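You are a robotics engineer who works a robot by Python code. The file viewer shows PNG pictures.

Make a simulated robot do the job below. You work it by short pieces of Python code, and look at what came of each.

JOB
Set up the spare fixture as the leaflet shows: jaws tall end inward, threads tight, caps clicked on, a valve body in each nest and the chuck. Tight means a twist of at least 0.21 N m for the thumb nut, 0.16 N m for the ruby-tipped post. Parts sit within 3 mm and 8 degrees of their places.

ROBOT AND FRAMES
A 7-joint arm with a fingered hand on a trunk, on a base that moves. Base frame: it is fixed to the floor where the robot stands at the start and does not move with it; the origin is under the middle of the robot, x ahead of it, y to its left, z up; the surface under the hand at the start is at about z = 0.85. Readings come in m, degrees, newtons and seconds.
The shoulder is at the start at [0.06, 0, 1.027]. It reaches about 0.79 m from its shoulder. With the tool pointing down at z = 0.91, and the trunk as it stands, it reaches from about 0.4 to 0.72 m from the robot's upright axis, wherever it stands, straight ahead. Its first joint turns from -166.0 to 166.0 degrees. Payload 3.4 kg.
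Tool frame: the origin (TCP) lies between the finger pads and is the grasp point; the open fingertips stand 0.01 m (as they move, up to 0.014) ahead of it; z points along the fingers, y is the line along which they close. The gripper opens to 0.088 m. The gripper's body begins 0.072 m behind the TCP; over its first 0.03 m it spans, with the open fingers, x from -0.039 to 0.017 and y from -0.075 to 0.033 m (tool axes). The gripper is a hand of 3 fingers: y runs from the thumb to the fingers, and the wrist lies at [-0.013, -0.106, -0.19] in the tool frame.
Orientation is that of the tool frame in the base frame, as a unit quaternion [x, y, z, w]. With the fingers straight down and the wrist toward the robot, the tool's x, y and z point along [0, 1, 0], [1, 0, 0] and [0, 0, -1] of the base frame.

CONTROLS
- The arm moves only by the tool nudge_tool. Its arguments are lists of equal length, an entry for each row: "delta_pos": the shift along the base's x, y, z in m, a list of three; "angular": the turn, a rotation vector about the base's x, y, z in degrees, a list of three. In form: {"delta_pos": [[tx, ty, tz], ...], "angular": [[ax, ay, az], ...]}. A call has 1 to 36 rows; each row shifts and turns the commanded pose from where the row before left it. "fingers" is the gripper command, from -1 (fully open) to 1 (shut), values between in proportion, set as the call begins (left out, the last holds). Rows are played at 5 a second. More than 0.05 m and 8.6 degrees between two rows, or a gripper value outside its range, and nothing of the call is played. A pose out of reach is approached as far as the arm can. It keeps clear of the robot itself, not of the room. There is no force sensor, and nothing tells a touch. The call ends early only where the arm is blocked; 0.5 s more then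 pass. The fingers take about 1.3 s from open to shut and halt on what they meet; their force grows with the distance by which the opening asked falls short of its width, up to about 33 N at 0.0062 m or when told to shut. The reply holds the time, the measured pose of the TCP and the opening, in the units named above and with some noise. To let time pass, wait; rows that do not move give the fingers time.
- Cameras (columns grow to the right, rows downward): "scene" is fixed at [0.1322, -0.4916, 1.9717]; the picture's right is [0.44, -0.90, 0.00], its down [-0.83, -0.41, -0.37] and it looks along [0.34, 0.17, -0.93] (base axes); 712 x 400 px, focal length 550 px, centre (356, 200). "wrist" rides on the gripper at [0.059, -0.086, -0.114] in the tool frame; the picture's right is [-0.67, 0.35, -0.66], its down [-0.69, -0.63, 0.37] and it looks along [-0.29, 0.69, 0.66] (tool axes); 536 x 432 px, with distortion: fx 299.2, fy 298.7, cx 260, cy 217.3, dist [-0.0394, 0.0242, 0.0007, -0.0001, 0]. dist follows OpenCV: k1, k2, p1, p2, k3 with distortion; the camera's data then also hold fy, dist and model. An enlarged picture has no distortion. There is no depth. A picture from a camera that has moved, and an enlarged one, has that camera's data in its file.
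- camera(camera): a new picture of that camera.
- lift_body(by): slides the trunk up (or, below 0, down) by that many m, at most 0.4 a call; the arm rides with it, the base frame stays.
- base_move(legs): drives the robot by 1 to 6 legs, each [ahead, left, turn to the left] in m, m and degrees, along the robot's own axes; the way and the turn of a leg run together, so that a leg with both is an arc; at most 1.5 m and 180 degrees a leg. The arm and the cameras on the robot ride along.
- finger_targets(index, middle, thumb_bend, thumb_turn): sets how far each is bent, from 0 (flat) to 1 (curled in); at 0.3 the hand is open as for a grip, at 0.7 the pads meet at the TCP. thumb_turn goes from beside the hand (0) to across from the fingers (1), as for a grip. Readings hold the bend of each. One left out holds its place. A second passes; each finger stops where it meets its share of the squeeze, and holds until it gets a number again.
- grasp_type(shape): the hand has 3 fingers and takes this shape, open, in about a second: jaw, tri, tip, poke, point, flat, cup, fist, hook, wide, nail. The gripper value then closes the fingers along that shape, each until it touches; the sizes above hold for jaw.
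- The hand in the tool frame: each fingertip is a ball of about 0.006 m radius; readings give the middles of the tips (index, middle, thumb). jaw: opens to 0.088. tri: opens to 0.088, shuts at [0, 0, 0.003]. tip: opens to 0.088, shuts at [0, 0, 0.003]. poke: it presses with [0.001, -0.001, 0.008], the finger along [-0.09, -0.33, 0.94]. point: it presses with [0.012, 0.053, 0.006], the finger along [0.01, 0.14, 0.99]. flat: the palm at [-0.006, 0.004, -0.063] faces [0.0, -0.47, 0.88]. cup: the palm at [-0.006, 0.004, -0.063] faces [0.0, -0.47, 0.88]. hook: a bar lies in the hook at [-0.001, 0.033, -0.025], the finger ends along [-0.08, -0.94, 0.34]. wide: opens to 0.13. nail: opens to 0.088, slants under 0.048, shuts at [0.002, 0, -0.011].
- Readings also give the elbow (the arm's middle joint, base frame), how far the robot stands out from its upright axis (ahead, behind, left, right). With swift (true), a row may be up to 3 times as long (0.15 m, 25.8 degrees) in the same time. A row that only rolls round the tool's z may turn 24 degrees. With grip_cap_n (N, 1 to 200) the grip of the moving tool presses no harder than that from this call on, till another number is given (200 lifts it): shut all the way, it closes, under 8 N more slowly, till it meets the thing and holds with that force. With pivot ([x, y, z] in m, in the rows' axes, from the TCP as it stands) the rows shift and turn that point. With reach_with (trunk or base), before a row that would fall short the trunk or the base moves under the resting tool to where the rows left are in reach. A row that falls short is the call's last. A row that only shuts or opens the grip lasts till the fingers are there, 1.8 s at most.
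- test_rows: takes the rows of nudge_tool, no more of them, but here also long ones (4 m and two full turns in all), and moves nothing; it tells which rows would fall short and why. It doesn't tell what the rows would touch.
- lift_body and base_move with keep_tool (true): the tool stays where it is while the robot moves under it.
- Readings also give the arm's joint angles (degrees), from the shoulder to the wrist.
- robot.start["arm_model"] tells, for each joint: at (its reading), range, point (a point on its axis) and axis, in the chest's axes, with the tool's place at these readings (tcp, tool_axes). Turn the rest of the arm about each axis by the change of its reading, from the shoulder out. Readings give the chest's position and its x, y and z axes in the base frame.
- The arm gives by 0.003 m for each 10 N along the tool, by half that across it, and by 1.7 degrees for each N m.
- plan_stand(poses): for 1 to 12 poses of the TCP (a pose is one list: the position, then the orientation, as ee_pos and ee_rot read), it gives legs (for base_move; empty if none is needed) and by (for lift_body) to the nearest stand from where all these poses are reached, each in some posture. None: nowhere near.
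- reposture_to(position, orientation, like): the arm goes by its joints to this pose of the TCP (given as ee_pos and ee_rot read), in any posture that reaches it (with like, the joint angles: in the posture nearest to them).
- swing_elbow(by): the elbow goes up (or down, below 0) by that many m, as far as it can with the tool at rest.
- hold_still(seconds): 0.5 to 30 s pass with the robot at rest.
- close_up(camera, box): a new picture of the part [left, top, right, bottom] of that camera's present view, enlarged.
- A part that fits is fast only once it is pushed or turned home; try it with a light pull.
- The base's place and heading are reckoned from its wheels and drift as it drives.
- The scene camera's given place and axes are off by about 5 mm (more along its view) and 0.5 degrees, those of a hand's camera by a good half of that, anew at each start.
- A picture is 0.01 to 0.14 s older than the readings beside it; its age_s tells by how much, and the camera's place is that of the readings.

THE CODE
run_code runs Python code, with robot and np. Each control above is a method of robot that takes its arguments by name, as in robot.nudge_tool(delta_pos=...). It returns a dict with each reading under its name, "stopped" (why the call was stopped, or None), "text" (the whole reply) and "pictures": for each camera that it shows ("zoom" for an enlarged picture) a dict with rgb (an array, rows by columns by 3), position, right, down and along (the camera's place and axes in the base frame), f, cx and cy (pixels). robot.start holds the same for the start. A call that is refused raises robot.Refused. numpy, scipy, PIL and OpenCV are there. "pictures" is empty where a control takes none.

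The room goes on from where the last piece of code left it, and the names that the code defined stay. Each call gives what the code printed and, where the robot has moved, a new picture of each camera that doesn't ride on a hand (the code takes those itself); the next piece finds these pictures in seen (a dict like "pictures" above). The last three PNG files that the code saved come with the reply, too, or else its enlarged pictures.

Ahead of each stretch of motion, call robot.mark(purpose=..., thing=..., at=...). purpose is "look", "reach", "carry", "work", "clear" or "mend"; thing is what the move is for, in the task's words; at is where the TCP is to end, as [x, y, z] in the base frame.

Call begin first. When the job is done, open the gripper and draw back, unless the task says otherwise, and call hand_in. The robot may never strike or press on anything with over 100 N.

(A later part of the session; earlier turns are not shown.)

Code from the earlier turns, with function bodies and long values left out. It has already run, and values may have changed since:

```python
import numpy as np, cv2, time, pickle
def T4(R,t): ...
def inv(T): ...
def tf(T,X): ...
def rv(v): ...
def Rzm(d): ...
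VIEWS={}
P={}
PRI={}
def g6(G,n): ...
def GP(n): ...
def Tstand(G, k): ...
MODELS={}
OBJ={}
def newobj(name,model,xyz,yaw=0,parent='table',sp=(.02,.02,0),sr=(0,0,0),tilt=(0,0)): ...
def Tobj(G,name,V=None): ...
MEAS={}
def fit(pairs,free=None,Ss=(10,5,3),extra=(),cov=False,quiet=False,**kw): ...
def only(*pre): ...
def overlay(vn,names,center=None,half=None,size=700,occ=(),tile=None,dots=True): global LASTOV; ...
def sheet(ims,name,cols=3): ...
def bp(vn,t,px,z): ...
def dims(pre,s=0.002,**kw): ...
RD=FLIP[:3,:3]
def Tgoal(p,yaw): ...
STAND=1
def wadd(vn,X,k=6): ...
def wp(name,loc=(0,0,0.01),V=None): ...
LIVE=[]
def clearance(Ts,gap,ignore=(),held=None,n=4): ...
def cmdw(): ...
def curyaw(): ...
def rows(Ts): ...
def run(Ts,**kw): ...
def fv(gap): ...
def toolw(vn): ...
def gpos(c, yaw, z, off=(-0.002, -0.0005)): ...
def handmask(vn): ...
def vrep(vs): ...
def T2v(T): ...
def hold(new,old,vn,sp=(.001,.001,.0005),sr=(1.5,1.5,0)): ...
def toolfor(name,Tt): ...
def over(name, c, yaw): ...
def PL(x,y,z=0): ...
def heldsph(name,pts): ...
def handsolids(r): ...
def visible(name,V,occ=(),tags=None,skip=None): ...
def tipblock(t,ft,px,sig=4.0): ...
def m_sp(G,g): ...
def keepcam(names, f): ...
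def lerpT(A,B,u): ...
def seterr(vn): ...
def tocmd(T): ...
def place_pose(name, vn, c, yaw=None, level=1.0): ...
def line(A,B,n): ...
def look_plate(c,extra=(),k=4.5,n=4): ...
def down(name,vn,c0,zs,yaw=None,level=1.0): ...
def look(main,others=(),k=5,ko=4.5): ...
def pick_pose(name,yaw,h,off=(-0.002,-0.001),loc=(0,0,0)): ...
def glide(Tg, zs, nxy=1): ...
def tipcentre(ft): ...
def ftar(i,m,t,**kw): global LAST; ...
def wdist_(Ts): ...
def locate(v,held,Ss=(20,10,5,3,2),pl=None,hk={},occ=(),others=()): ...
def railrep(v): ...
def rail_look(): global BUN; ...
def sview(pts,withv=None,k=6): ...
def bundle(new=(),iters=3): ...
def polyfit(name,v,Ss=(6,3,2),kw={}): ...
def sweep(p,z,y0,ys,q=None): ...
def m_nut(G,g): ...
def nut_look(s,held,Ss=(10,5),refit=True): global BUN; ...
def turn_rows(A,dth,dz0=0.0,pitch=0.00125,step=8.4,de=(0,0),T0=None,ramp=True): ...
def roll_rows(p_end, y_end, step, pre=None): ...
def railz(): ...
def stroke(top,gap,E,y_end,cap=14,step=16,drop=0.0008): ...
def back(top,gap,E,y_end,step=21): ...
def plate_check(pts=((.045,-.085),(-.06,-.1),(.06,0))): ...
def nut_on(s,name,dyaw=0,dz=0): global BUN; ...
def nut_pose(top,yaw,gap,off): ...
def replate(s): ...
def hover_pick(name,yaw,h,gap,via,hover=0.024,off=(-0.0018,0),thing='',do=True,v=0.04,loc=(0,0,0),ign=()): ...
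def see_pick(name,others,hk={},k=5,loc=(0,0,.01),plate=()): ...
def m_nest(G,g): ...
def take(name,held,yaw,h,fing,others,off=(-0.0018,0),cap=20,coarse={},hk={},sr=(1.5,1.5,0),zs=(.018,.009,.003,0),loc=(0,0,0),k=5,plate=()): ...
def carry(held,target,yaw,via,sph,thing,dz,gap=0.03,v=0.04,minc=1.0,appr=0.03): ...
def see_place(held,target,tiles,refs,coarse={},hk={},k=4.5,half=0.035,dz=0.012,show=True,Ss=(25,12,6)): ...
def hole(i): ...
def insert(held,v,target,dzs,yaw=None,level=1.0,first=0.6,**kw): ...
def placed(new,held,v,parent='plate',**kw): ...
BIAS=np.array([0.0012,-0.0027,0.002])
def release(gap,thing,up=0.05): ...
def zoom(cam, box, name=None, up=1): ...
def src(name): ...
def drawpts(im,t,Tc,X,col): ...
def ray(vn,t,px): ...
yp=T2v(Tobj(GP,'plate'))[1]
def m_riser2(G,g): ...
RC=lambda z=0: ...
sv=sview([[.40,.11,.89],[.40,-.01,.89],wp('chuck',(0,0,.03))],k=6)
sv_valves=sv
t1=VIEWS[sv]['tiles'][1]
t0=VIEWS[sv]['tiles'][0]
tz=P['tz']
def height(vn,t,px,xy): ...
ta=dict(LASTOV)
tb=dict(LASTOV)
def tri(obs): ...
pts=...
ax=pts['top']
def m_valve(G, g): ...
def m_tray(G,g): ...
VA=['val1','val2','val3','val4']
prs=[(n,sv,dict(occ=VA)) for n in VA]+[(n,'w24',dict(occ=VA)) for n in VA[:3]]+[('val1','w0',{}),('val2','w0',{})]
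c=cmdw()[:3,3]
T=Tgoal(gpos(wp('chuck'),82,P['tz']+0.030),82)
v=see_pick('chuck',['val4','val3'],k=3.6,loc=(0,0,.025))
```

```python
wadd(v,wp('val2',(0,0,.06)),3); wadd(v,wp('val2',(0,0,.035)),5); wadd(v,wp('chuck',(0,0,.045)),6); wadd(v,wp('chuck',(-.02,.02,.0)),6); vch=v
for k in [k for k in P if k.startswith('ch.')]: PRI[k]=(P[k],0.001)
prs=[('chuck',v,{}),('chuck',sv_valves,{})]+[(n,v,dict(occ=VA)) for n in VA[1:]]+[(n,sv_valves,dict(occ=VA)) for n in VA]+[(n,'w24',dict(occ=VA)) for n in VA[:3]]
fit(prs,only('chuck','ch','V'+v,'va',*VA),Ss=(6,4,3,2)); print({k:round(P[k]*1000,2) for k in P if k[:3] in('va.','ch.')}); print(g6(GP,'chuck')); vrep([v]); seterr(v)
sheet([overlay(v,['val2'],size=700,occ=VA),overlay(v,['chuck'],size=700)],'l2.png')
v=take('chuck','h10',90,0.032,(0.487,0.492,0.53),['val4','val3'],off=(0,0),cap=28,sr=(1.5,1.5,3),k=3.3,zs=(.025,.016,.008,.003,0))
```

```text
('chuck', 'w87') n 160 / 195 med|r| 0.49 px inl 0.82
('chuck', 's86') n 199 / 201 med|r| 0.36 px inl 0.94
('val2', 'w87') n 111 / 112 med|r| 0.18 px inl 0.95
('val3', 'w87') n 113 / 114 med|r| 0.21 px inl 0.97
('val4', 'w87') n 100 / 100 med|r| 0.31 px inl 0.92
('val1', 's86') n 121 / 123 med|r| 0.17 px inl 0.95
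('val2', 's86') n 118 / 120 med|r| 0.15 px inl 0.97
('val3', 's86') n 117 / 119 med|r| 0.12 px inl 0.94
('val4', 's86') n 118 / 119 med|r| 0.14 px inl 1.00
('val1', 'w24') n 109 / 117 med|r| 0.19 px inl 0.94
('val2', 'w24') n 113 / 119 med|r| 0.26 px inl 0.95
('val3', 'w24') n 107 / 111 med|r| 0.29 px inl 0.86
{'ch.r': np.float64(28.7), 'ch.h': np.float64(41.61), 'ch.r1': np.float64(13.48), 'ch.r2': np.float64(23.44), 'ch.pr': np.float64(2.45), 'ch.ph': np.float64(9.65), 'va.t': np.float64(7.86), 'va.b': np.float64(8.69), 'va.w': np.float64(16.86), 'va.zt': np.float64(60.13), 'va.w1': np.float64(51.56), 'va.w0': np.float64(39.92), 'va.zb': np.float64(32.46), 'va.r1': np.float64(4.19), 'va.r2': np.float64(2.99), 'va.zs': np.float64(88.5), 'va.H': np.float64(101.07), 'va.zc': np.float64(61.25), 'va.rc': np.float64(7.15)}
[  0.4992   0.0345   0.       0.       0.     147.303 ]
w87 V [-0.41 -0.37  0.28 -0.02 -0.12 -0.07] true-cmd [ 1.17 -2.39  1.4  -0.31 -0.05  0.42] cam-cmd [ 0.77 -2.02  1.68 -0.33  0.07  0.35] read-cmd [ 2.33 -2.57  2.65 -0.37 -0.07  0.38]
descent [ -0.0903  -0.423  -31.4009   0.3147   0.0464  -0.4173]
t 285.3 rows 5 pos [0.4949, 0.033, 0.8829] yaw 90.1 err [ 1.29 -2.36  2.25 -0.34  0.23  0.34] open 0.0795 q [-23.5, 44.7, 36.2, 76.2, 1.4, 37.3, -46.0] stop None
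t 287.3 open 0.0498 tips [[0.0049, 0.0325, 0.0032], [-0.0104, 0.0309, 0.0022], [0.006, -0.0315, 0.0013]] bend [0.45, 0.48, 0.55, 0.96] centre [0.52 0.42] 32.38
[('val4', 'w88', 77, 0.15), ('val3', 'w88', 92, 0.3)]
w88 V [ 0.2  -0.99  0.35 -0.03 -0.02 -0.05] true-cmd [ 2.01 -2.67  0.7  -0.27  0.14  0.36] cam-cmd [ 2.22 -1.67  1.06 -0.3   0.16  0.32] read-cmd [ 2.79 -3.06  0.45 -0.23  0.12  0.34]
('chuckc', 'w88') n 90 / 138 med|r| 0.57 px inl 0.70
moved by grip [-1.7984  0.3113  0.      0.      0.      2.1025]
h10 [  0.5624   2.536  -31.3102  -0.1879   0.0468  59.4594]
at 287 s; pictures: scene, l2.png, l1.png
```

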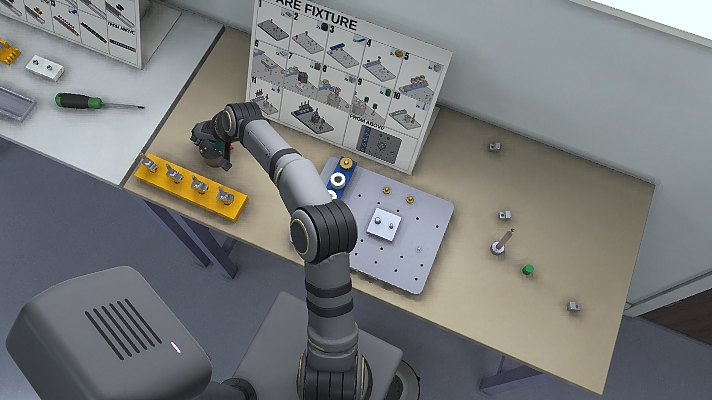

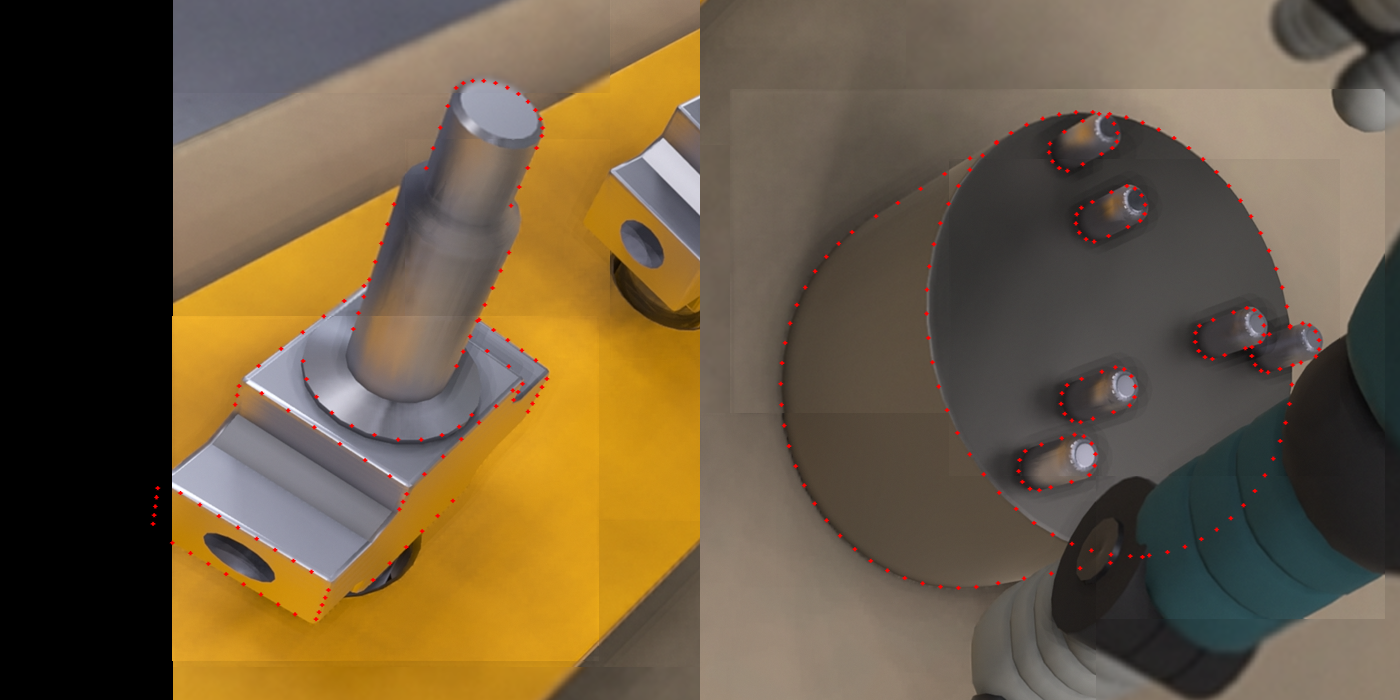

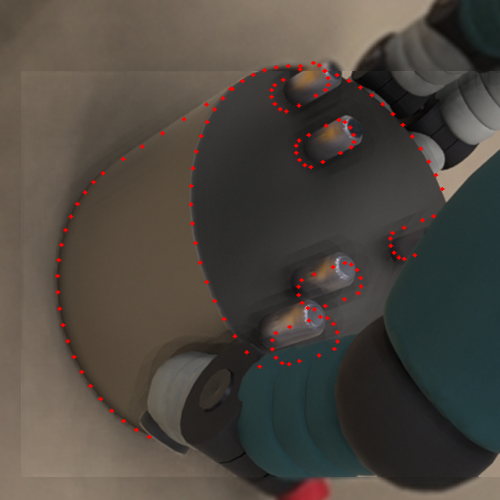

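```python
def yawscan(name,vn,ys,hk={},tags=None,Ss=(8,5,3)):
    o=g6(GP,name).copy(); best=None; pr=PRI.get(name+'.5')
    for dy in ys:
        for i in range(6): P[name+'.%d'%i]=o[i]
        P[name+'.5']=o[5]+dy; PRI[name+'.5']=(o[5]+dy,6.0)
        fit([(name,vn,hk)],only(name),Ss=Ss,quiet=True); b=MEAS[(name,vn)]; r=b(GP)*b.sig; sc=(np.abs(r)<1).sum(); print(dy,round(P[name+'.5'],2),sc,b.nvis)
        if best is None or sc>best[0]: best=(sc,g6(GP,name).copy())
    for i in range(6): P[name+'.%d'%i]=best[1][i]
    PRI[name+'.5']=(best[1][5],3.0)
wadd(v,wp('chuck',(0,0,.045)),6)
yawscan('chuckc',v,[-14,-10,-6,0,6,10])
hold('h10','chuckc',v,sp=(.003,.003,.0008),sr=(1.5,1.5,3))
sheet([overlay(v,['chuckc'],size=800)],'l1.png')
```

```text
-14 136.37 54 134
-10 140.94 62 134
-6 142.53 79 133
0 148.06 68 137
6 154.84 55 136
10 157.43 53 135
h10 [  0.6831   2.7228 -31.3109  -0.1879   0.0468  52.5811]
at 287 s; pictures: l1.png
```

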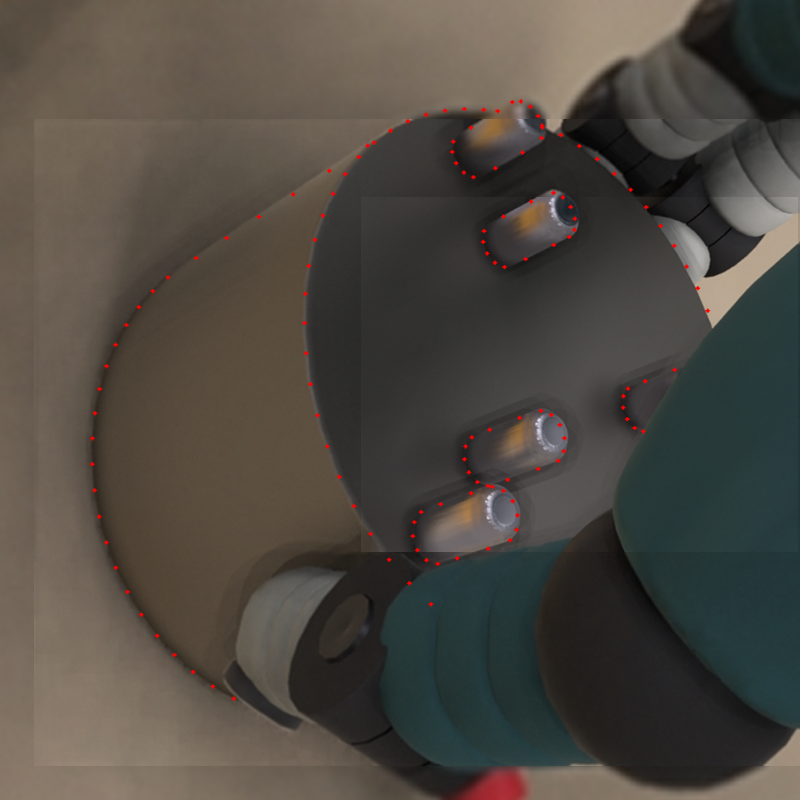

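```python
CC=lambda z=0: PL(0.00005,-0.0252,P['r2.h']+z)
robot.mark(purpose='carry',thing='chuck',at=list(map(float,CC(0.031))))
A=cmdw(); r=run([T4(A[:3,:3],A[:3,3]+[0,0,z]) for z in (.003,.008,.016)]); print(r['fingertips'])
v=look(wp('chuckc',(0,0,.045)),[wp('val4',(0,0,.06)),wp('val3',(0,0,.06)),wp('chuckc',(0,0,.02))],k=5,ko=4)
fit([('val4',v,dict(occ=VA)),('val3',v,dict(occ=VA))],only('V'+v),Ss=(15,8,4,2),quiet=True); vrep([v])
fit([('h10',v)],only('h10'),Ss=(15,8,5,3,2)); print(g6(GP,'h10')*[1e3,1e3,1e3,1,1,1]); print(T2v(Tobj(GP,'h10',VIEWS[v])))
sheet([overlay(v,['h10'],size=800)],'l1.png')
```

```text
t 289.0 rows 3 pos [0.4946, 0.0331, 0.8993] yaw 90.1 err [ 1.   -2.25  2.65 -0.34  0.12  0.34] open 0.0498 q [-23.5, 43.1, 36.5, 75.4, 1.6, 39.4, -45.2] stop None
[[0.0049, 0.0325, 0.0032], [-0.0102, 0.03, 0.0026], [0.0071, -0.0314, 0.0022]]
w89 V [ 1.09 -0.46  0.83  0.03 -0.    0.09] true-cmd [ 1.78 -2.32  2.   -0.28  0.16  0.34] cam-cmd [ 2.88 -1.85  2.84 -0.25  0.16  0.43] read-cmd [ 1.   -2.25  2.65 -0.34  0.12  0.34]
('h10', 'w89') n 121 / 133 med|r| 0.38 px inl 0.87
[  0.4866   3.4927 -31.745    0.9462   0.1303  52.0192]
(array([0.4962, 0.0351, 0.8665]), np.float64(141.94094795089163), array([-0.0957,  1.1481]))
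at 289 s; pictures: scene, l1.png
```

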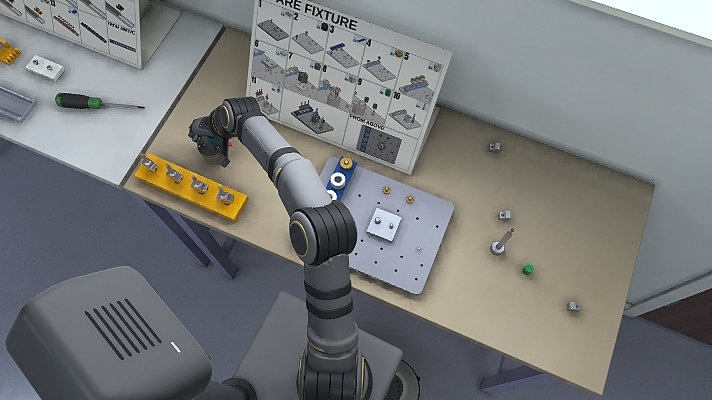

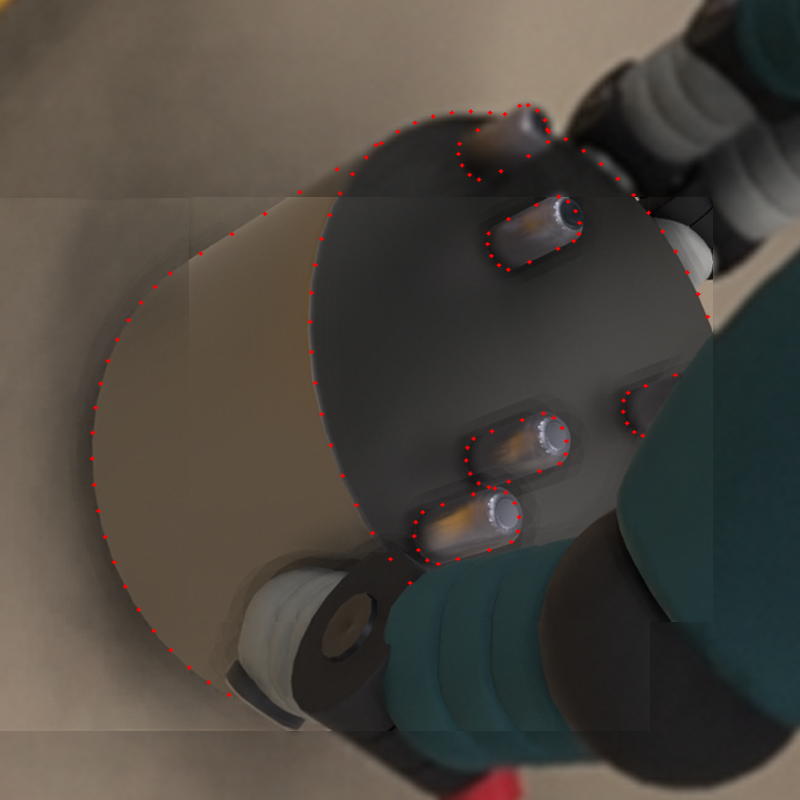

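```python
c=cmdw()[:3,3]; hy=yp-g6(GP,'h10')[5]; print(hy)
sph=[(0.02*np.cos(a),0.02*np.sin(a),z,0.009) for a in np.arange(8)*np.pi/4 for z in (0.009,0.03)]+[(0,0,.009,.009),(-.042,0,.012,.007)]
tg=RC(P['pl.ph']+0.005)
r=carry('h10',tg,hy,[(c+[0.003,-0.015,0.07],82),(np.array([0.51,-0.30,0.975]),-30)],sph,'chuck',0.019,gap=0.058,appr=0.022)
TL=[PL(.078,-.055,.01),PL(.045,-.085),PL(-.02,-.112,.005),PL(-.048,-.04),PL(.03,-0.025,.01),PL(.045,-.04)]
v=see_place('h10',tg,TL+[tg+[0,0,.047]],['riserP'],k=3.6,half=0.06,dz=0.02,Ss=(12,8))
```

```text
-48.99037288865149
[('plate', (3.8, 20, 59)), ('riserP', (17.4, 20, 57)), ('nestB', (30.3, 12, 57)), ('nestC', (31.5, 13, 61)), ('nestA', (36.5, 14, 53))] 0.296
22 every row is in reach
t 293.9 rows 22 pos [0.5028, -0.3835, 0.9324] yaw -48.4 err [ 2.32 -2.9   2.17  0.44  0.1   0.38] open 0.0498 q [-7.7, -10.4, 16.4, 132.2, -41.0, 53.2, 96.8] stop None
[[0.0049, 0.0325, 0.0032], [-0.0102, 0.03, 0.0026], [0.0071, -0.0314, 0.0022]] elbow [0.1602, -0.4216, 1.258]
[('plate', 'w90', 147, 0.28), ('riserP', 'w90', 48, 0.71)]
w90 V [-0.91 -0.22  0.3  -0.04 -0.02 -0.05] true-cmd [ 1.39 -3.5   1.92  0.35 -0.03  0.37] cam-cmd [ 2.23 -3.05  2.22  0.4  -0.02  0.32] read-cmd [ 2.32 -2.9   2.17  0.44  0.1   0.38]
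('h10', 'w90') n 118 / 136 med|r| 0.47 px inl 0.75
h10 [  0.1223   3.1268 -32.6582  -0.3152   0.9027  51.8787]
held - target [-0.3146 -0.5479 -0.9755] yaw 3.27 tilt [0.8224 0.8059]
at 294 s; pictures: scene, l2.png
```

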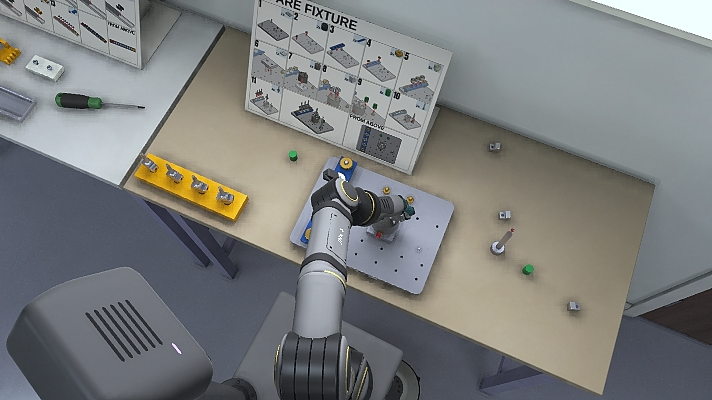

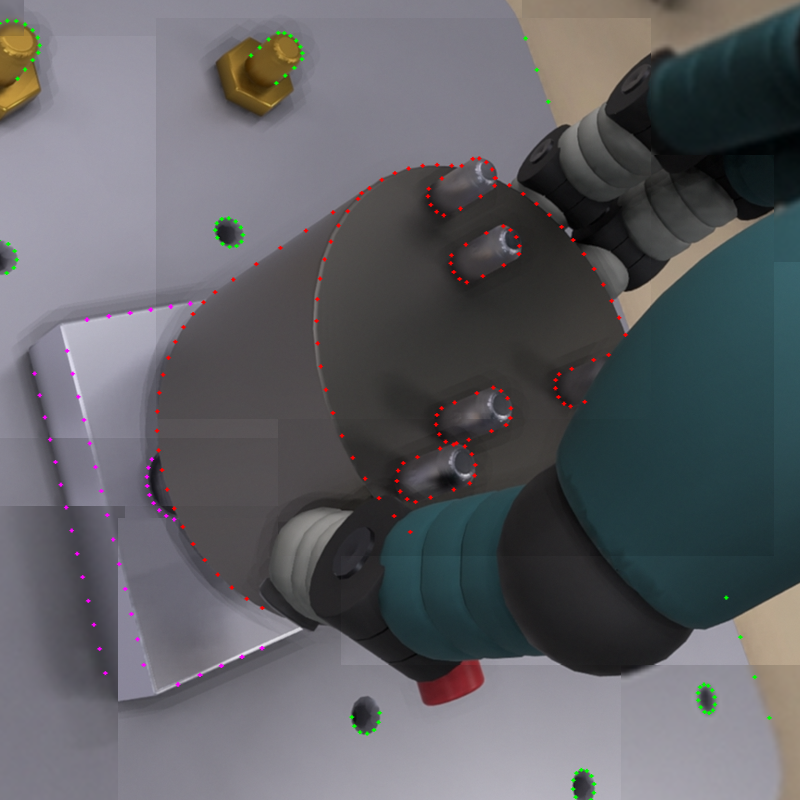

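```python
def m_chuck2(G,g):
    D=lambda k:G('c2.'+k); r,h,ch=D('r'),D('h'),D('ch')
    g.circ(0,0,h-ch*.7,r-ch*.3,'back',72,'top'); g.circ(0,0,ch*.9,r-ch*.1,'front',72,'bot'); g.sil(0,0,r,ch,h-ch,12,'sil')
    g.circ(0,0,h,r-ch,'front',72,'near')
    g.solids.append(('c',0,0,r-.0006,0.0006,h-.0006))
    for a in (0,120,240):
        for q in (D('r1'),D('r2')):
            x,y=q*np.cos(np.radians(a)),q*np.sin(np.radians(a))
            g.sil(x,y,D('pr'),h,h+D('ph')-.001,4,'pin'); g.circ(x,y,h,D('pr'),'front',12,'pinb'); g.circ(x,y,h+D('ph'),D('pt'),'all',12,'pint'); g.solids.append(('c',x,y,D('pr')-.0001,h,h+D('ph')-.0012))
MODELS['chuck2']=m_chuck2; dims('c2',0.0005,r=29,h=42,r1=13.5,r2=23.5,pr=2.5,ph=10,pt=1.6); dims('c2',0.0002,ch=0.5)
for n in ('chuck','h10'): OBJ[n]['model']='chuck2'
To=Tobj(GP,'h10',VIEWS[v])
for q in [(0,.029,.02),(0.029,0,.02),(.02,.02,.0),(-.01,.02,.045),(.018,0,.047)]: wadd(v,tf(To,q),6)
CK=dict(thr=1.5)
PRI['h10.2']=(P['h10.2'],0.002)
prs=[('chuck',vch,dict(thr=1.5,skip=['bot'])),('chuck',sv_valves,dict(thr=1.5,skip=['near','bot'])),('h10',v,CK)]
fit(prs,only('chuck','h10'),Ss=(6,4),quiet=True); fit(prs,only('chuck','h10','c2'),Ss=(4,3,2,2)); print({k:round(P[k]*1000,2) for k in P if k[:3]=='c2.'}); print(g6(GP,'h10')*[1e3,1e3,1e3,1,1,1])
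onp=[o for o in LIVE if OBJ[o]['parent']=='plate']
fit([('plate',v,dict(skip=['foot'],occ=['h10']+onp))],only('V'+v),Ss=(4,2)); vrep([v]); seterr(v)
fit([('riserP',v,dict(occ=['h10'],skip=['near','dup','fine','bot'],thr=1.5))],only('riserP'),Ss=(6,3,2)); print(g6(GP,'riserP')*[1e3,1e3,1e3,1,1,1])
p,y,t=T2v(Tobj(GP,'h10',VIEWS[v])); print((p-RC(P['pl.ph']))*1000,y,t)
sheet([overlay(v,['h10'],size=1000)],'l1.png')
```

```text
('chuck', 'w87') n 210 / 246 med|r| 0.30 px inl 0.86
('chuck', 's86') n 213 / 213 med|r| 0.43 px inl 0.95
('h10', 'w90') n 175 / 189 med|r| 0.31 px inl 0.85
{'c2.r': np.float64(28.83), 'c2.h': np.float64(41.98), 'c2.r1': np.float64(13.45), 'c2.r2': np.float64(23.41), 'c2.pr': np.float64(2.48), 'c2.ph': np.float64(10.08), 'c2.pt': np.float64(1.57), 'c2.ch': np.float64(0.47)}
[  0.1541   3.0463 -32.7059  -0.6566   0.3901  51.707 ]
('plate', 'w90') n 147 / 148 med|r| 0.30 px inl 0.95
w90 V [-0.92 -0.15  0.27 -0.   -0.01 -0.04] true-cmd [ 1.44 -3.55  1.95  0.39 -0.01  0.37] cam-cmd [ 2.23 -3.05  2.22  0.4  -0.02  0.32] read-cmd [ 2.32 -2.9   2.17  0.44  0.1   0.38]
('riserP', 'w90') n 21 / 21 med|r| 0.29 px inl 1.00
[  0.382  -25.4336  17.773    0.       0.       0.8564]
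[-0.3178 -0.6605  4.0079] 3.0862903471980156 [0.2444 0.7404]
at 294 s; pictures: l1.png
```

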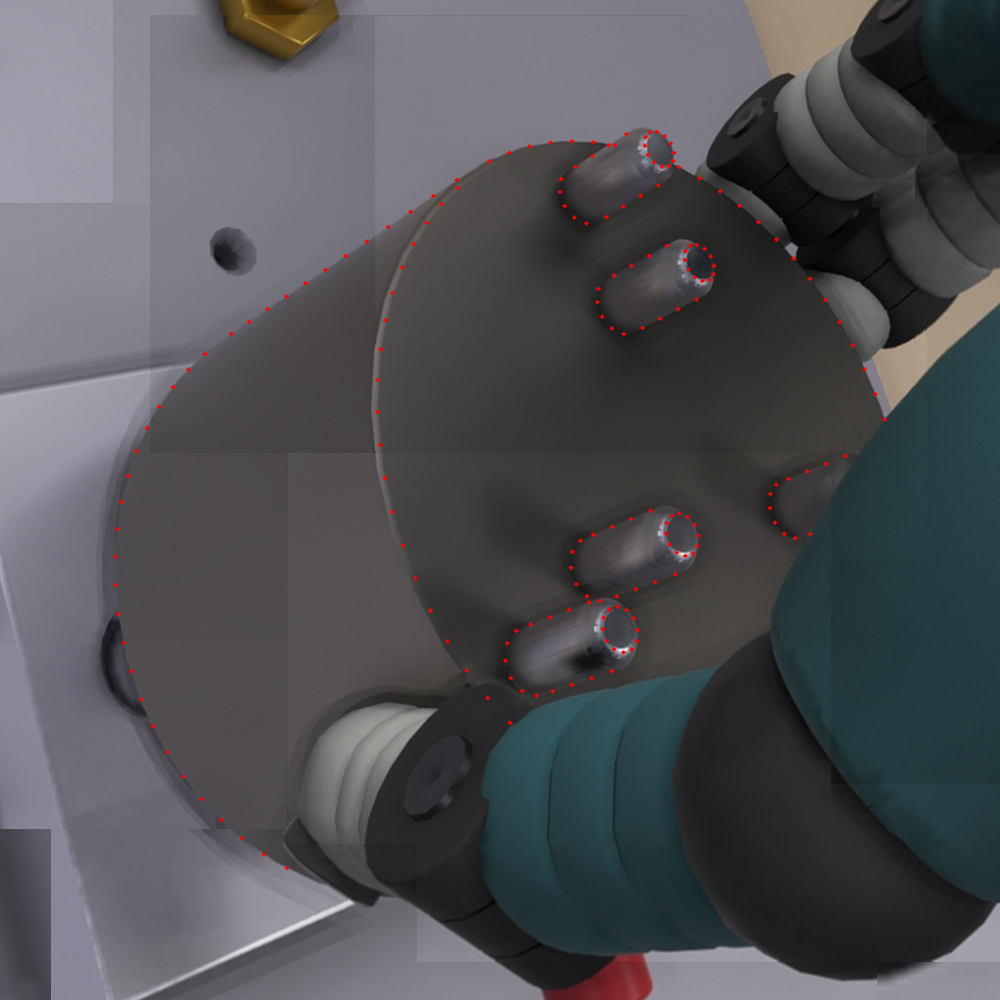

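```python
insert('h10',v,RC(P['pl.ph']),[.003,.001,-.001,-.003,-.005],yaw=yp,first=0.8)
tg=RC(P['pl.ph']-0.005)
v=see_place('h10',tg,TL+[tg+[0,0,.047],tg+[0.01,0.02,.01]],[],k=3.6,half=0.06,dz=0.02,Ss=(12,8),hk=CK)
```

```text
t 295.3 rows 5 pos [0.5032, -0.3828, 0.9245] yaw -48.4 err [ 2.82 -3.01  3.3   0.31  0.21  0.43] open 0.0498 q [-7.6, -9.5, 17.1, 133.4, -43.0, 51.9, 99.7] stop None
[[0.0049, 0.0325, 0.0032], [-0.0102, 0.03, 0.0026], [0.0071, -0.0314, 0.0022]]
[('plate', 'w91', 147, 0.27)]
w91 V [-0.64  1.36 -0.15 -0.03  0.01  0.04] true-cmd [ 1.83 -3.79  2.42  0.37  0.08  0.48] cam-cmd [ 1.42 -2.34  2.27  0.38  0.1   0.52] read-cmd [ 2.82 -3.01  3.3   0.31  0.21  0.43]
('h10', 'w91') n 179 / 189 med|r| 0.26 px inl 0.85
h10 [ -0.1019   3.3528 -32.7783  -0.2504   0.4579  51.5792]
held - target [0.4029 0.1502 0.3894] yaw 3.02 tilt [ 0.2989 -0.1692]
at 295 s; pictures: scene, l2.png
```

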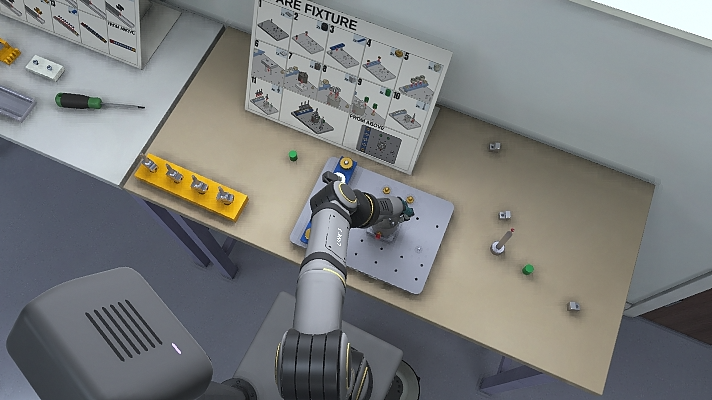

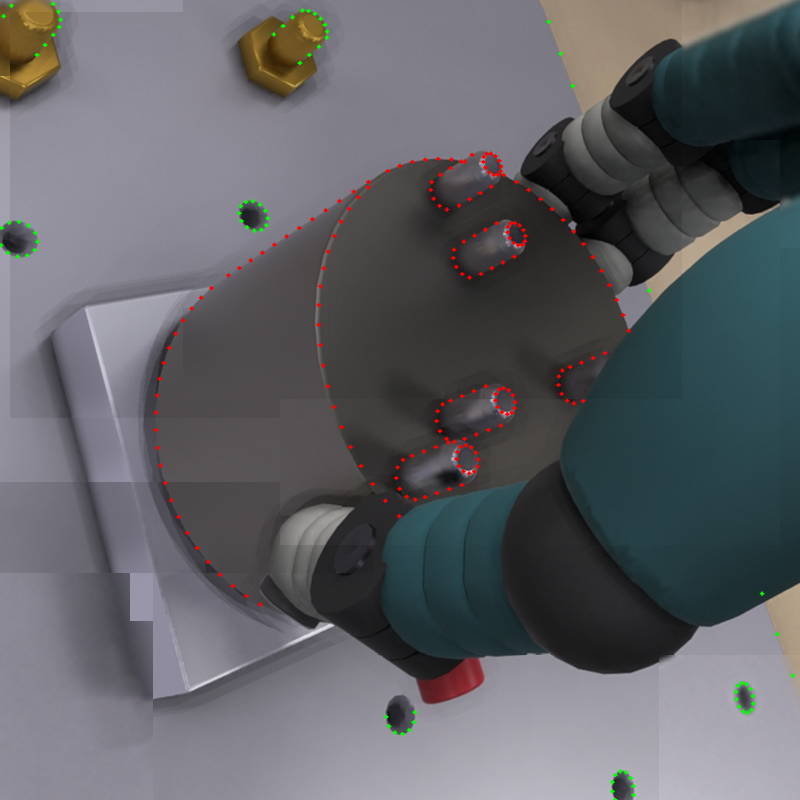

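```python
tg=RC(0.014)
insert('h10',v,tg+[0.0002,0,0],[.007,.004,.0015,.0002,-.0008],yaw=yp,first=0.6)
v=see_place('h10',tg,TL+[tg+[0,0,.047],tg+[0.01,0.02,.01]],[],k=3.6,half=0.06,dz=0.02,Ss=(12,8),hk=CK)
```

```text
t 296.4 rows 5 pos [0.5011, -0.3835, 0.9144] yaw -48.4 err [ 0.82 -3.73  3.45  0.26 -0.33  0.42] open 0.0498 q [-7.5, -8.3, 17.7, 134.3, -45.0, 51.0, 102.4] stop None
[[0.0049, 0.0325, 0.0032], [-0.0102, 0.03, 0.0026], [0.0071, -0.0314, 0.0022]]
[('plate', 'w92', 145, 0.27)]
w92 V [ 0.79 -0.51 -0.01 -0.    0.02 -0.02] true-cmd [ 1.73 -3.91  3.53  0.17 -0.31  0.48] cam-cmd [ 1.49 -4.81  3.52  0.16 -0.29  0.46] read-cmd [ 0.82 -3.73  3.45  0.26 -0.33  0.42]
('h10', 'w92') n 172 / 193 med|r| 0.29 px inl 0.87
h10 [ -0.3929   3.5397 -32.6764  -0.434    0.7407  51.4389]
held - target [0.2652 0.1125 0.4199] yaw 2.89 tilt [-0.1053 -0.0628]
at 296 s; pictures: scene, l2.png
```

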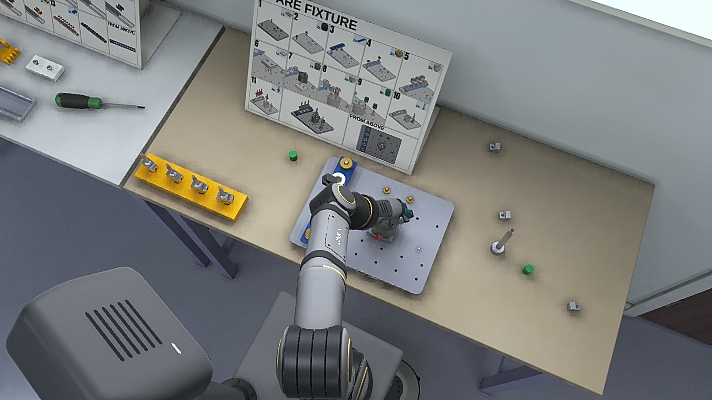

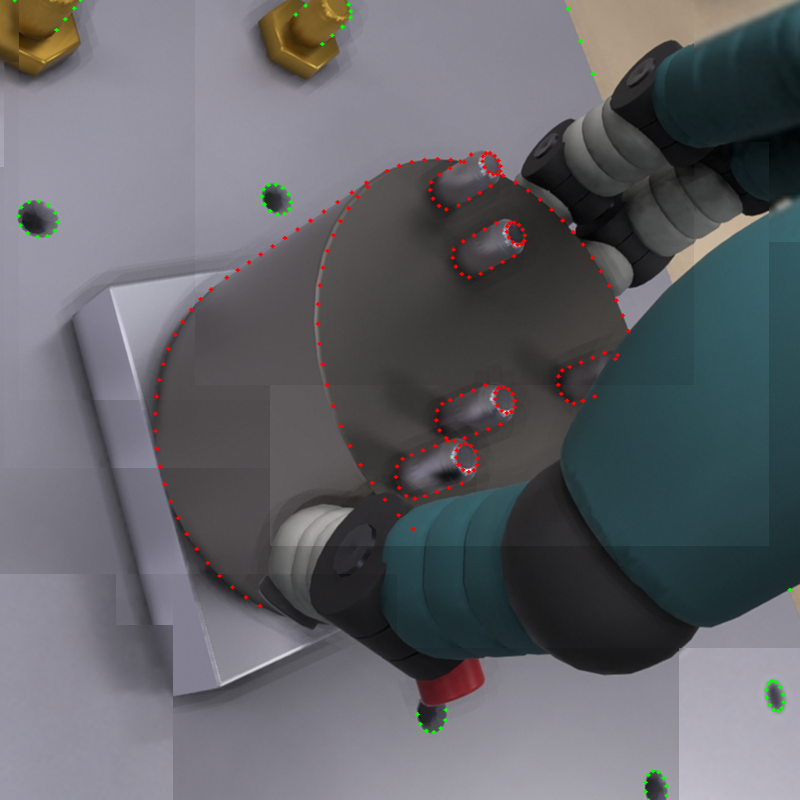

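```python
placed('chuckP','h10',v,sr=(0,0,1.5)); print(g6(GP,'chuckP')); release(0.076,'chuck')
print([(j['range']) for j in robot.start['arm_model']['joints']] if 'joints' in robot.start['arm_model'] else robot.start['arm_model'])
from scipy.spatial.transform import Rotation as Rot
def basepose(T):
    B=inv(Tstand(GP,STAND))@T; return list(map(float,B[:3,3]))+list(map(float,Rot.from_matrix(B[:3,:3]).as_quat()))
for n,ys in (('jaw1',(18,-162)),('jaw2',(23.5,-156.5,-66.5,113.5)),('jaw3',(24.5,-155.5))):
    for y in ys:
        T=Tgoal(gpos(wp(n),y,tz+0.011),y); print(n,y,clearance([T],0.03,(n,),n=4)[1:],wdist_([T]),robot.plan_stand(poses=[basepose(T)])['text'][:200])
```

```text
[ 0.0003 -0.0251  0.032   0.      0.     -0.1427]
t 298.2 rows 1 pos [0.5027, -0.3841, 0.9131] yaw -48.4 err [ 2.42 -4.33  2.15  0.26 -0.33  0.42] open 0.0743 q [-7.4, -8.1, 17.8, 134.4, -45.3, 50.9, 102.7] stop None
tips [[0.0051, 0.044, 0.0035], [-0.0088, 0.0434, 0.0024], [-0.0002, -0.0449, 0.0016]] bend [0.36, 0.36, 0.37, 0.98]
{'at': [9.31, -12.92, -8.31, 106.99, 11.47, 50.84, -22.45], 'range': [[-164.0, 164.0], [-84.0, 118.0], [-147.0, 147.0], [2.0, 147.0], [-164.0, 164.0], [-115.0, 115.0], [-172.0, 172.0]], 'point': [[0.0605, -0.0004, -0.1532], [0.0606, -0.0004, 0.0003], [0.0434, 0.0024, 0.0765], [0.0351, -0.0014, 0.2617], [0.1318, -0.0326, 0.2885], [0.333, -0.0952, 0.2729], [0.3751, -0.0952, 0.217]], 'axis': [[-0.0006, 0.0004, -1.0], [0.1618, 0.9868, 0.0003], [-0.2201, 0.0358, 0.9748], [0.2991, 0.9537, 0.0326], [0.9523, -0.2962, -0.0738], [0.3053, 0.924, 0.2301], [0.6013, 0.0003, -0.799]], 'slides': [False, False, False, False, False, False, False], 'tcp': [0.4388, -0.0824, 0.083], 'tool_axes': [[0.0001, 1.0, 0.0005], [1.0, -0.0001, -0.0006], [-0.0006, 0.0005, -1.0]]}
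jaw1 18 [('wall', (8.5, 0, 18)), ('leaflet', (95.1, 0, 43)), ('post', (95.4, 0, 42))] 0.537 legs: [[0.15, 0.0, 0.0]]
by: -0.1
jaw1 -162 [('table', (1.2, 0, 24)), ('leaflet', (61.6, 0, 42)), ('jaw2', (111.9, 0, 6))] 0.714 legs: [[0.225, -0.075, 0.0]]
by: -0.1
jaw2 23.5 [('table', (1.2, 0, 24)), ('cap2', (81.2, 0, 30)), ('plate', (88.7, 0, 4))] 0.442 legs: []
by: 0.0
jaw2 -156.5 [('post', (20.8, 0, 18)), ('wall', (63.5, 0, 42)), ('cap2', (71.2, 0, 6))] 0.575 legs: [[0.15, 0.0, 0.0]]
by: -0.1
jaw2 -66.5 [('post', (26.8, 0, 40)), ('plate', (69.7, 0, 30)), ('cap2', (91.2, 0, 18))] 0.426 legs: []
by: 0.0
jaw2 113.5 [('post', (44.3, 0, 3)), ('plate', (64.1, 0, 18)), ('cap2', (99.1, 0, 30))] 0.586 legs: [[0.15, -0.075, 0.0]]
by: -0.1
jaw3 24.5 [('cap2', (67.6, 0, 6)), ('post', (136.0, 0, 6)), ('jaw2', (172.9, 0, 6))] 0.498 legs: [[0.0, -0.075, 0.0]]
by: 0.0
jaw3 -155.5 [('cap2', (81.2, 0, 30)), ('post', (93.5, 0, 41)), ('jaw2', (158.7, 0, 40))] 0.542 legs: [[0.075, -0.075, 0.0]]
by: -0.1
at 298 s; pictures: scene
```

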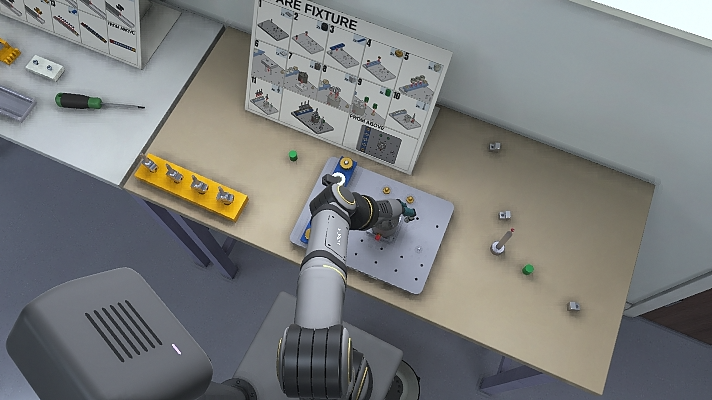

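```python
def tiltT(p,yaw,pitch=0,roll=0):
    # pitch>0: the wrist swings forward over the fingers; roll>0: the hand leans toward its camera side (tool +x)
    return T4(Rzm(yaw)@rv(np.radians([-roll,0,0]))@rv(np.radians([0,pitch,0]))@RD,p)
def trylong(Ts):
    dp,da=rows(Ts); return robot.test_rows(delta_pos=dp,angular=da)['text']
c=cmdw()[:3,3]; up=Tgoal(c+[0,0,.07],-48)
j2=wp('jaw2',(0,0,.011))
for pi in (0,5,10):
    T=tiltT(j2,-156.5,pi); H_=T.copy(); H_[2,3]+=0.04
    print(pi,wdist_([T]),clearance([T],0.03,('jaw2',),n=3),trylong([up,Tgoal(np.array([.66,-.53,.97]),-100),H_,T]))
for pi in (0,8,15):
    for ro in (-40,-30,-20,0,20,30,40):
        T=tiltT(j2,23.5,pi,ro); print(pi,ro,[x for x in clearance([T],0.03,('jaw2',),n=9) if x[0]=='post'],end='; ')
    print()
print(trylong([up,Tgoal(np.array([.70,-.50,.97]),0),Tgoal(wp('jaw1',(0,0,.05)),18),Tgoal(wp('jaw1',(0,0,.011)),18)]))
print(trylong([up,Tgoal(np.array([.45,-.65,1.0]),0),Tgoal(wp('jaw3',(0,0,.05)),24),Tgoal(wp('jaw3',(0,0,.011)),24)]))
```

```text
0 0.574 [('table', (1.2, 0, 24)), ('post', (21.1, 0, 18)), ('wall', (63.7, 0, 42))] would fall short: row 3 (row 3: joint 6 at its end (1 is at the shoulder); short by 0.009 m and 6.0 degrees; the last pose is in reach with the trunk moved by 0.05 m; with reach_with the robot looks for a place from which the rows are in reach)
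fingertips at the last pose, as now bent (base frame): [[0.611, -0.629, 0.859], [0.605, -0.617, 0.859], [0.69, -0.589, 0.861]]
5 0.562 [('table', (-0.5, 0, 0)), ('post', (18.2, 0, 18)), ('cap2', (68.7, 0, 6))] every row is in reach
fingertips at the last pose, as now bent (base frame): [[0.611, -0.629, 0.856], [0.605, -0.616, 0.856], [0.69, -0.589, 0.865]]
10 0.548 [('table', (-2.3, 0, 0)), ('post', (15.6, 0, 18)), ('cap2', (65.4, 0, 6))] every row is in reach
fingertips at the last pose, as now bent (base frame): [[0.612, -0.629, 0.852], [0.606, -0.616, 0.852], [0.689, -0.589, 0.869]]
0 -40 [('post', (24.5, 0, 43))]; 0 -30 [('post', (6.3, 0, 43))]; 0 -20 [('post', (-4.1, 0, 43))]; 0 0 [('post', (-14.3, 0, 40))]; 0 20 [('post', (-30.0, 0, 40))]; 0 30 [('post', (-13.0, 0, 40))]; 0 40 [('post', (5.2, 0, 40))]; 
8 -40 [('post', (31.3, 0, 43))]; 8 -30 [('post', (12.6, 0, 43))]; 8 -20 [('post', (2.4, 0, 43))]; 8 0 [('post', (-2.4, 0, 40))]; 8 20 [('post', (-12.4, 0, 40))]; 8 30 [('post', (-0.2, 0, 40))]; 8 40 [('post', (16.3, 0, 40))]; 
15 -40 [('post', (36.2, 0, 24))]; 15 -30 [('post', (23.0, 0, 43))]; 15 -20 [('post', (12.3, 0, 43))]; 15 0 [('post', (11.2, 0, 40))]; 15 20 [('post', (3.9, 0, 40))]; 15 30 [('post', (13.4, 0, 40))]; 15 40 [('post', (27.9, 0, 40))]; 
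every row is in reach
fingertips at the last pose, as now bent (base frame): [[0.835, -0.509, 0.86], [0.839, -0.522, 0.86], [0.752, -0.542, 0.861]]
every row is in reach
fingertips at the last pose, as now bent (base frame): [[0.564, -0.781, 0.859], [0.57, -0.794, 0.859], [0.485, -0.822, 0.86]]
at 298 s; pictures: scene
```

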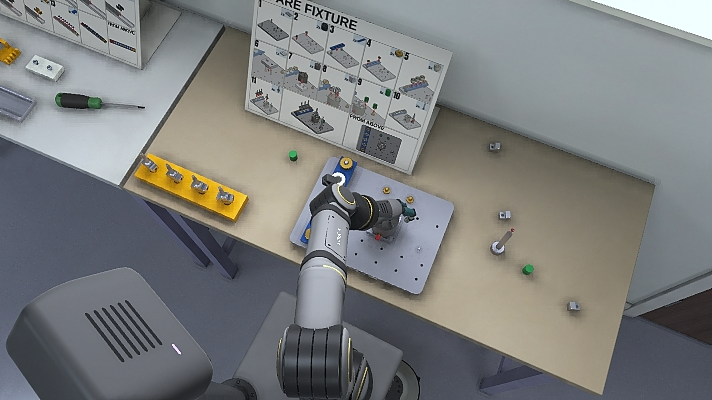

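```python
def TT(p,yaw,tl=(0,0,0)): return T4(Rzm(yaw)@rv(np.radians(np.array(tl,float)))@RD,p)
def parts(T,near):
    # position, unwrapped yaw (twist about the vertical) and tilt in the yawed frame
    q=Rot.from_matrix(T[:3,:3]@RD.T).as_quat(); y=np.degrees(2*np.arctan2(q[2],q[3])); y=near+(y-near+180)%360-180
    return T[:3,3].copy(),y,np.degrees(cv2.Rodrigues(Rzm(-y)@T[:3,:3]@RD.T)[0].ravel())
def path2(way,v=0.04,w=8.1,v0=0.009,acc=0.009,rad=0.045,start=None):
    p,y,t=parts(cmdw(),curyaw()) if start is None else start
    W=np.array([np.r_[p,y,t]]+[np.r_[q[0],q[1],q[2] if len(q)>2 else (0,0,0)] for q in way],float); K=np.r_[1,1,1,[0.0005]*4]; out=[W[0]]; cur=W[0]
    def ln(a,b): out.extend(a+(b-a)*u for u in np.linspace(0,1,60)[1:])
    for i in range(1,len(W)-1):
        l0=np.linalg.norm((W[i]-W[i-1])*K); l1=np.linalg.norm((W[i+1]-W[i])*K); r=min(rad,l0*0.5,l1*0.5)
        a=W[i]+(W[i-1]-W[i])*r/max(l0,1e-9); b=W[i]+(W[i+1]-W[i])*r/max(l1,1e-9); ln(cur,a)
        out.extend((1-u)**2*a+2*u*(1-u)*W[i]+u*u*b for u in np.linspace(0,1,24)[1:]); cur=b
    ln(cur,W[-1]); C=np.array(out); Ts=[TT(c[:3],c[3],c[4:]) for c in C]
    da=np.degrees((Rot.from_matrix([T[:3,:3] for T in Ts[1:]])*Rot.from_matrix([T[:3,:3] for T in Ts[:-1]]).inv()).magnitude())
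    s=np.r_[0,np.cumsum(np.maximum(np.linalg.norm(np.diff(C[:,:3],axis=0),axis=1),da*v/w)+1e-12)]; L=s[-1]; n=1
    while True:
        st=np.minimum(np.minimum(v0+acc*np.arange(n),v0+acc*np.arange(n)[::-1]),v)
        if st.sum()>=L-1e-9: break
        n+=1
    u=np.cumsum(st)/st.sum()*L; A=np.stack([np.interp(u,s,C[:,i]) for i in range(7)],1)
    return [TT(a[:3],a[3],a[4:]) for a in A]
def check(Ts,gap,ign=(),held=None,minc=3,skip=1):
    c=clearance(Ts[skip:],gap,ign,held=held,n=5); print(c,wdist_(Ts),round(max(wdist_([T]) for T in Ts),3)); dp,da=rows(Ts if len(Ts)<=36 else Ts[1::2][:-1]+Ts[-1:]); txt=robot.test_rows(delta_pos=dp,angular=da)['text']; print(len(Ts),txt.split('\n')[0])
    return c[0][1][0]>=minc and txt.startswith('every')
def graspT(name,yaw,h,off=(-0.002,0),tl=(0,0,0),loc=(0,0,0)):
    # tool pose whose point (off) lies on the thing's axis, h above the thing's origin
    R=TT([0,0,0],yaw,tl)[:3,:3]; return T4(R,wp(name,np.array(loc)+[0,0,h])-R@[off[0],off[1],0])
def hover2(name,yaw,h,gap,via,hover=0.024,off=(-0.002,0),tl=(0,0,0),thing='',do=True,ign=(),appr=0.04,minc=3,purpose='reach'):
    g=graspT(name,yaw,h,off,tl)[:3,3]
    Ts=path2(list(via)+[(g+[0,0,hover+appr]-BIAS,yaw,tl),(g+[0,0,hover]-BIAS,yaw,tl)])
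    if not check(Ts,gap,ign,minc=minc) or not do: print('NOT RUN'); return None
    robot.mark(purpose=purpose,thing=thing,at=list(map(float,g)))
    r=run(Ts,fingers=fv(gap)); print('elbow',r['elbow']); return r
c=cmdw()[:3,3]; print(parts(cmdw(),curyaw()),curyaw())
via=[(c+[0,0,0.055],-52),(np.array([.62,-.47,.975]),-100,(0,4,0)),(np.array([.665,-.57,.94]),-150,(0,7,0))]
hover2('jaw2',-156.5,0.012,0.034,via,tl=(0,7,0),thing='first jaw',do=False,appr=0.03)
print(clearance([graspT('jaw2',-156.5,0.012,tl=(0,7,0))],0.034,('jaw2',)))
print([(n,g6(GP,n)[[0,1,5]]) for n in ('jaw1','jaw2','jaw3','post')])
```

```text
(array([ 0.5033, -0.3783,  0.9107]), np.float64(-49.027909143395846), array([ 0.0696, -0.7849,  0.    ])) -49.02838598129762
[('chuckP', (-2.5, 0, 24)), ('jaw2', (10.6, 17, 0)), ('post', (16.0, 16, 18)), ('table', (21.5, 17, 0)), ('plate', (32.9, 0, 12))] 0.292 0.569
19 every row is in reach
NOT RUN
[('table', (-0.5, 0, 0)), ('post', (16.4, 0, 18)), ('cap2', (66.0, 0, 6)), ('wall', (85.5, 0, 42))]
[('jaw1', array([  0.7951,  -0.5243, 108.3621])), ('jaw2', array([  0.6491,  -0.6032, 113.6843])), ('jaw3', array([  0.5257,  -0.7996, -65.3421])), ('post', array([ 0.5737, -0.6162,  0.    ]))]
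at 298 s; pictures: scene
```

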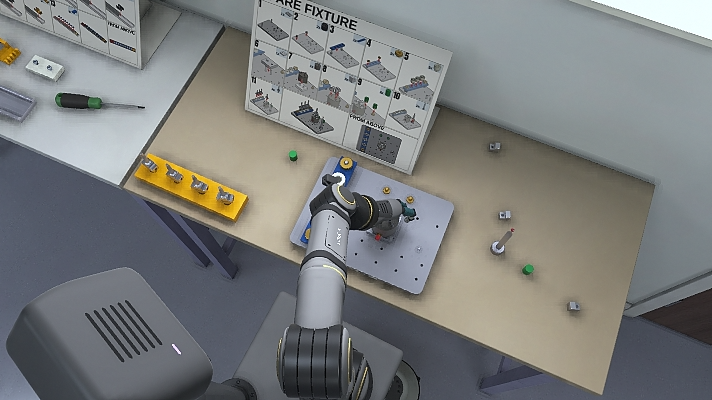

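```python
def hover2(name,yaw,h,gap,via,hover=0.024,off=(-0.002,0),tl=(0,0,0),thing='',do=True,ign=(),appr=0.04,minc=3,purpose='reach',rise=0,gap0=None):
    # rise: rows keep the present opening till the hand has risen that much
    g=graspT(name,yaw,h,off,tl)[:3,3]
    Ts=path2(list(via)+[(g+[0,0,hover+appr]-BIAS,yaw,tl),(g+[0,0,hover]-BIAS,yaw,tl)])
    k=0
    if rise:
        k=1+min(i for i,T in enumerate(Ts) if T[2,3]-cmdw()[2,3]>=rise); print('first rows',k,clearance(Ts[:k],gap0,n=3))
    if not check(Ts,gap,ign,minc=minc,skip=max(k,1)) or not do: print('NOT RUN'); return None
    robot.mark(purpose=purpose,thing=thing,at=list(map(float,g)))
    if k: run(Ts[:k])
    r=run(Ts[k:],fingers=fv(gap)); print('elbow',r['elbow']); return r
r=hover2('jaw2',-156.3,0.0135,0.030,via,tl=(0,7,0),thing='first jaw',appr=0.03,rise=0.03,gap0=0.075,hover=0.022)
PRI['jaw2.5']=(g6(GP,'jaw2')[5],3.0)
v=see_pick('jaw2',['post'],k=6,plate=[(.045,-.13),(-.02,-.112,.005),(.09,-.14)])
```

```text
first rows 3 [('chuckP', (5.1, 0, 0)), ('plate', (26.1, 0, 12)), ('riserP', (29.3, 0, 24))]
[('jaw2', (8.7, 15, 0)), ('post', (16.9, 14, 18)), ('table', (21.3, 15, 0)), ('chuckP', (25.8, 0, 24)), ('leaflet', (62.8, 6, 43))] 0.292 0.568
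19 every row is in reach
t 299.4 rows 3 pos [0.5075, -0.3883, 0.9615] yaw -53.6 err [ 1.56 -4.05  1.53  0.43 -0.19  0.16] open 0.0743 q [-7.1, -10.4, 16.3, 126.4, -38.3, 60.4, 95.8] stop None
t 303.0 rows 16 pos [0.6478, -0.6076, 0.8857] yaw -155.7 err [ 1.37 -4.24  2.31 -0.17 -0.12  0.4 ] open 0.0313 q [13.0, 59.2, -1.8, 39.7, -17.3, 104.4, 140.7] stop None
elbow [0.413, -0.4855, 1.1009]
[('post', 'w93', 17, 0.39), ('plate', 'w93', 33, 0.31), ('jaw2', 'w93', 63, 0.41)]
w93 V [ 0.6  -1.11  0.56  0.   -0.01  0.01] true-cmd [ 1.55 -3.7   1.96 -0.31 -0.19  0.43] cam-cmd [ 0.24 -3.63  2.37 -0.32 -0.2   0.44] read-cmd [ 1.37 -4.24  2.31 -0.17 -0.12  0.4 ]
jaw2 shift [-0.1116  0.1117  0.      0.      0.     -0.2185]
at 303 s; pictures: scene, l1.png, l2.png
```

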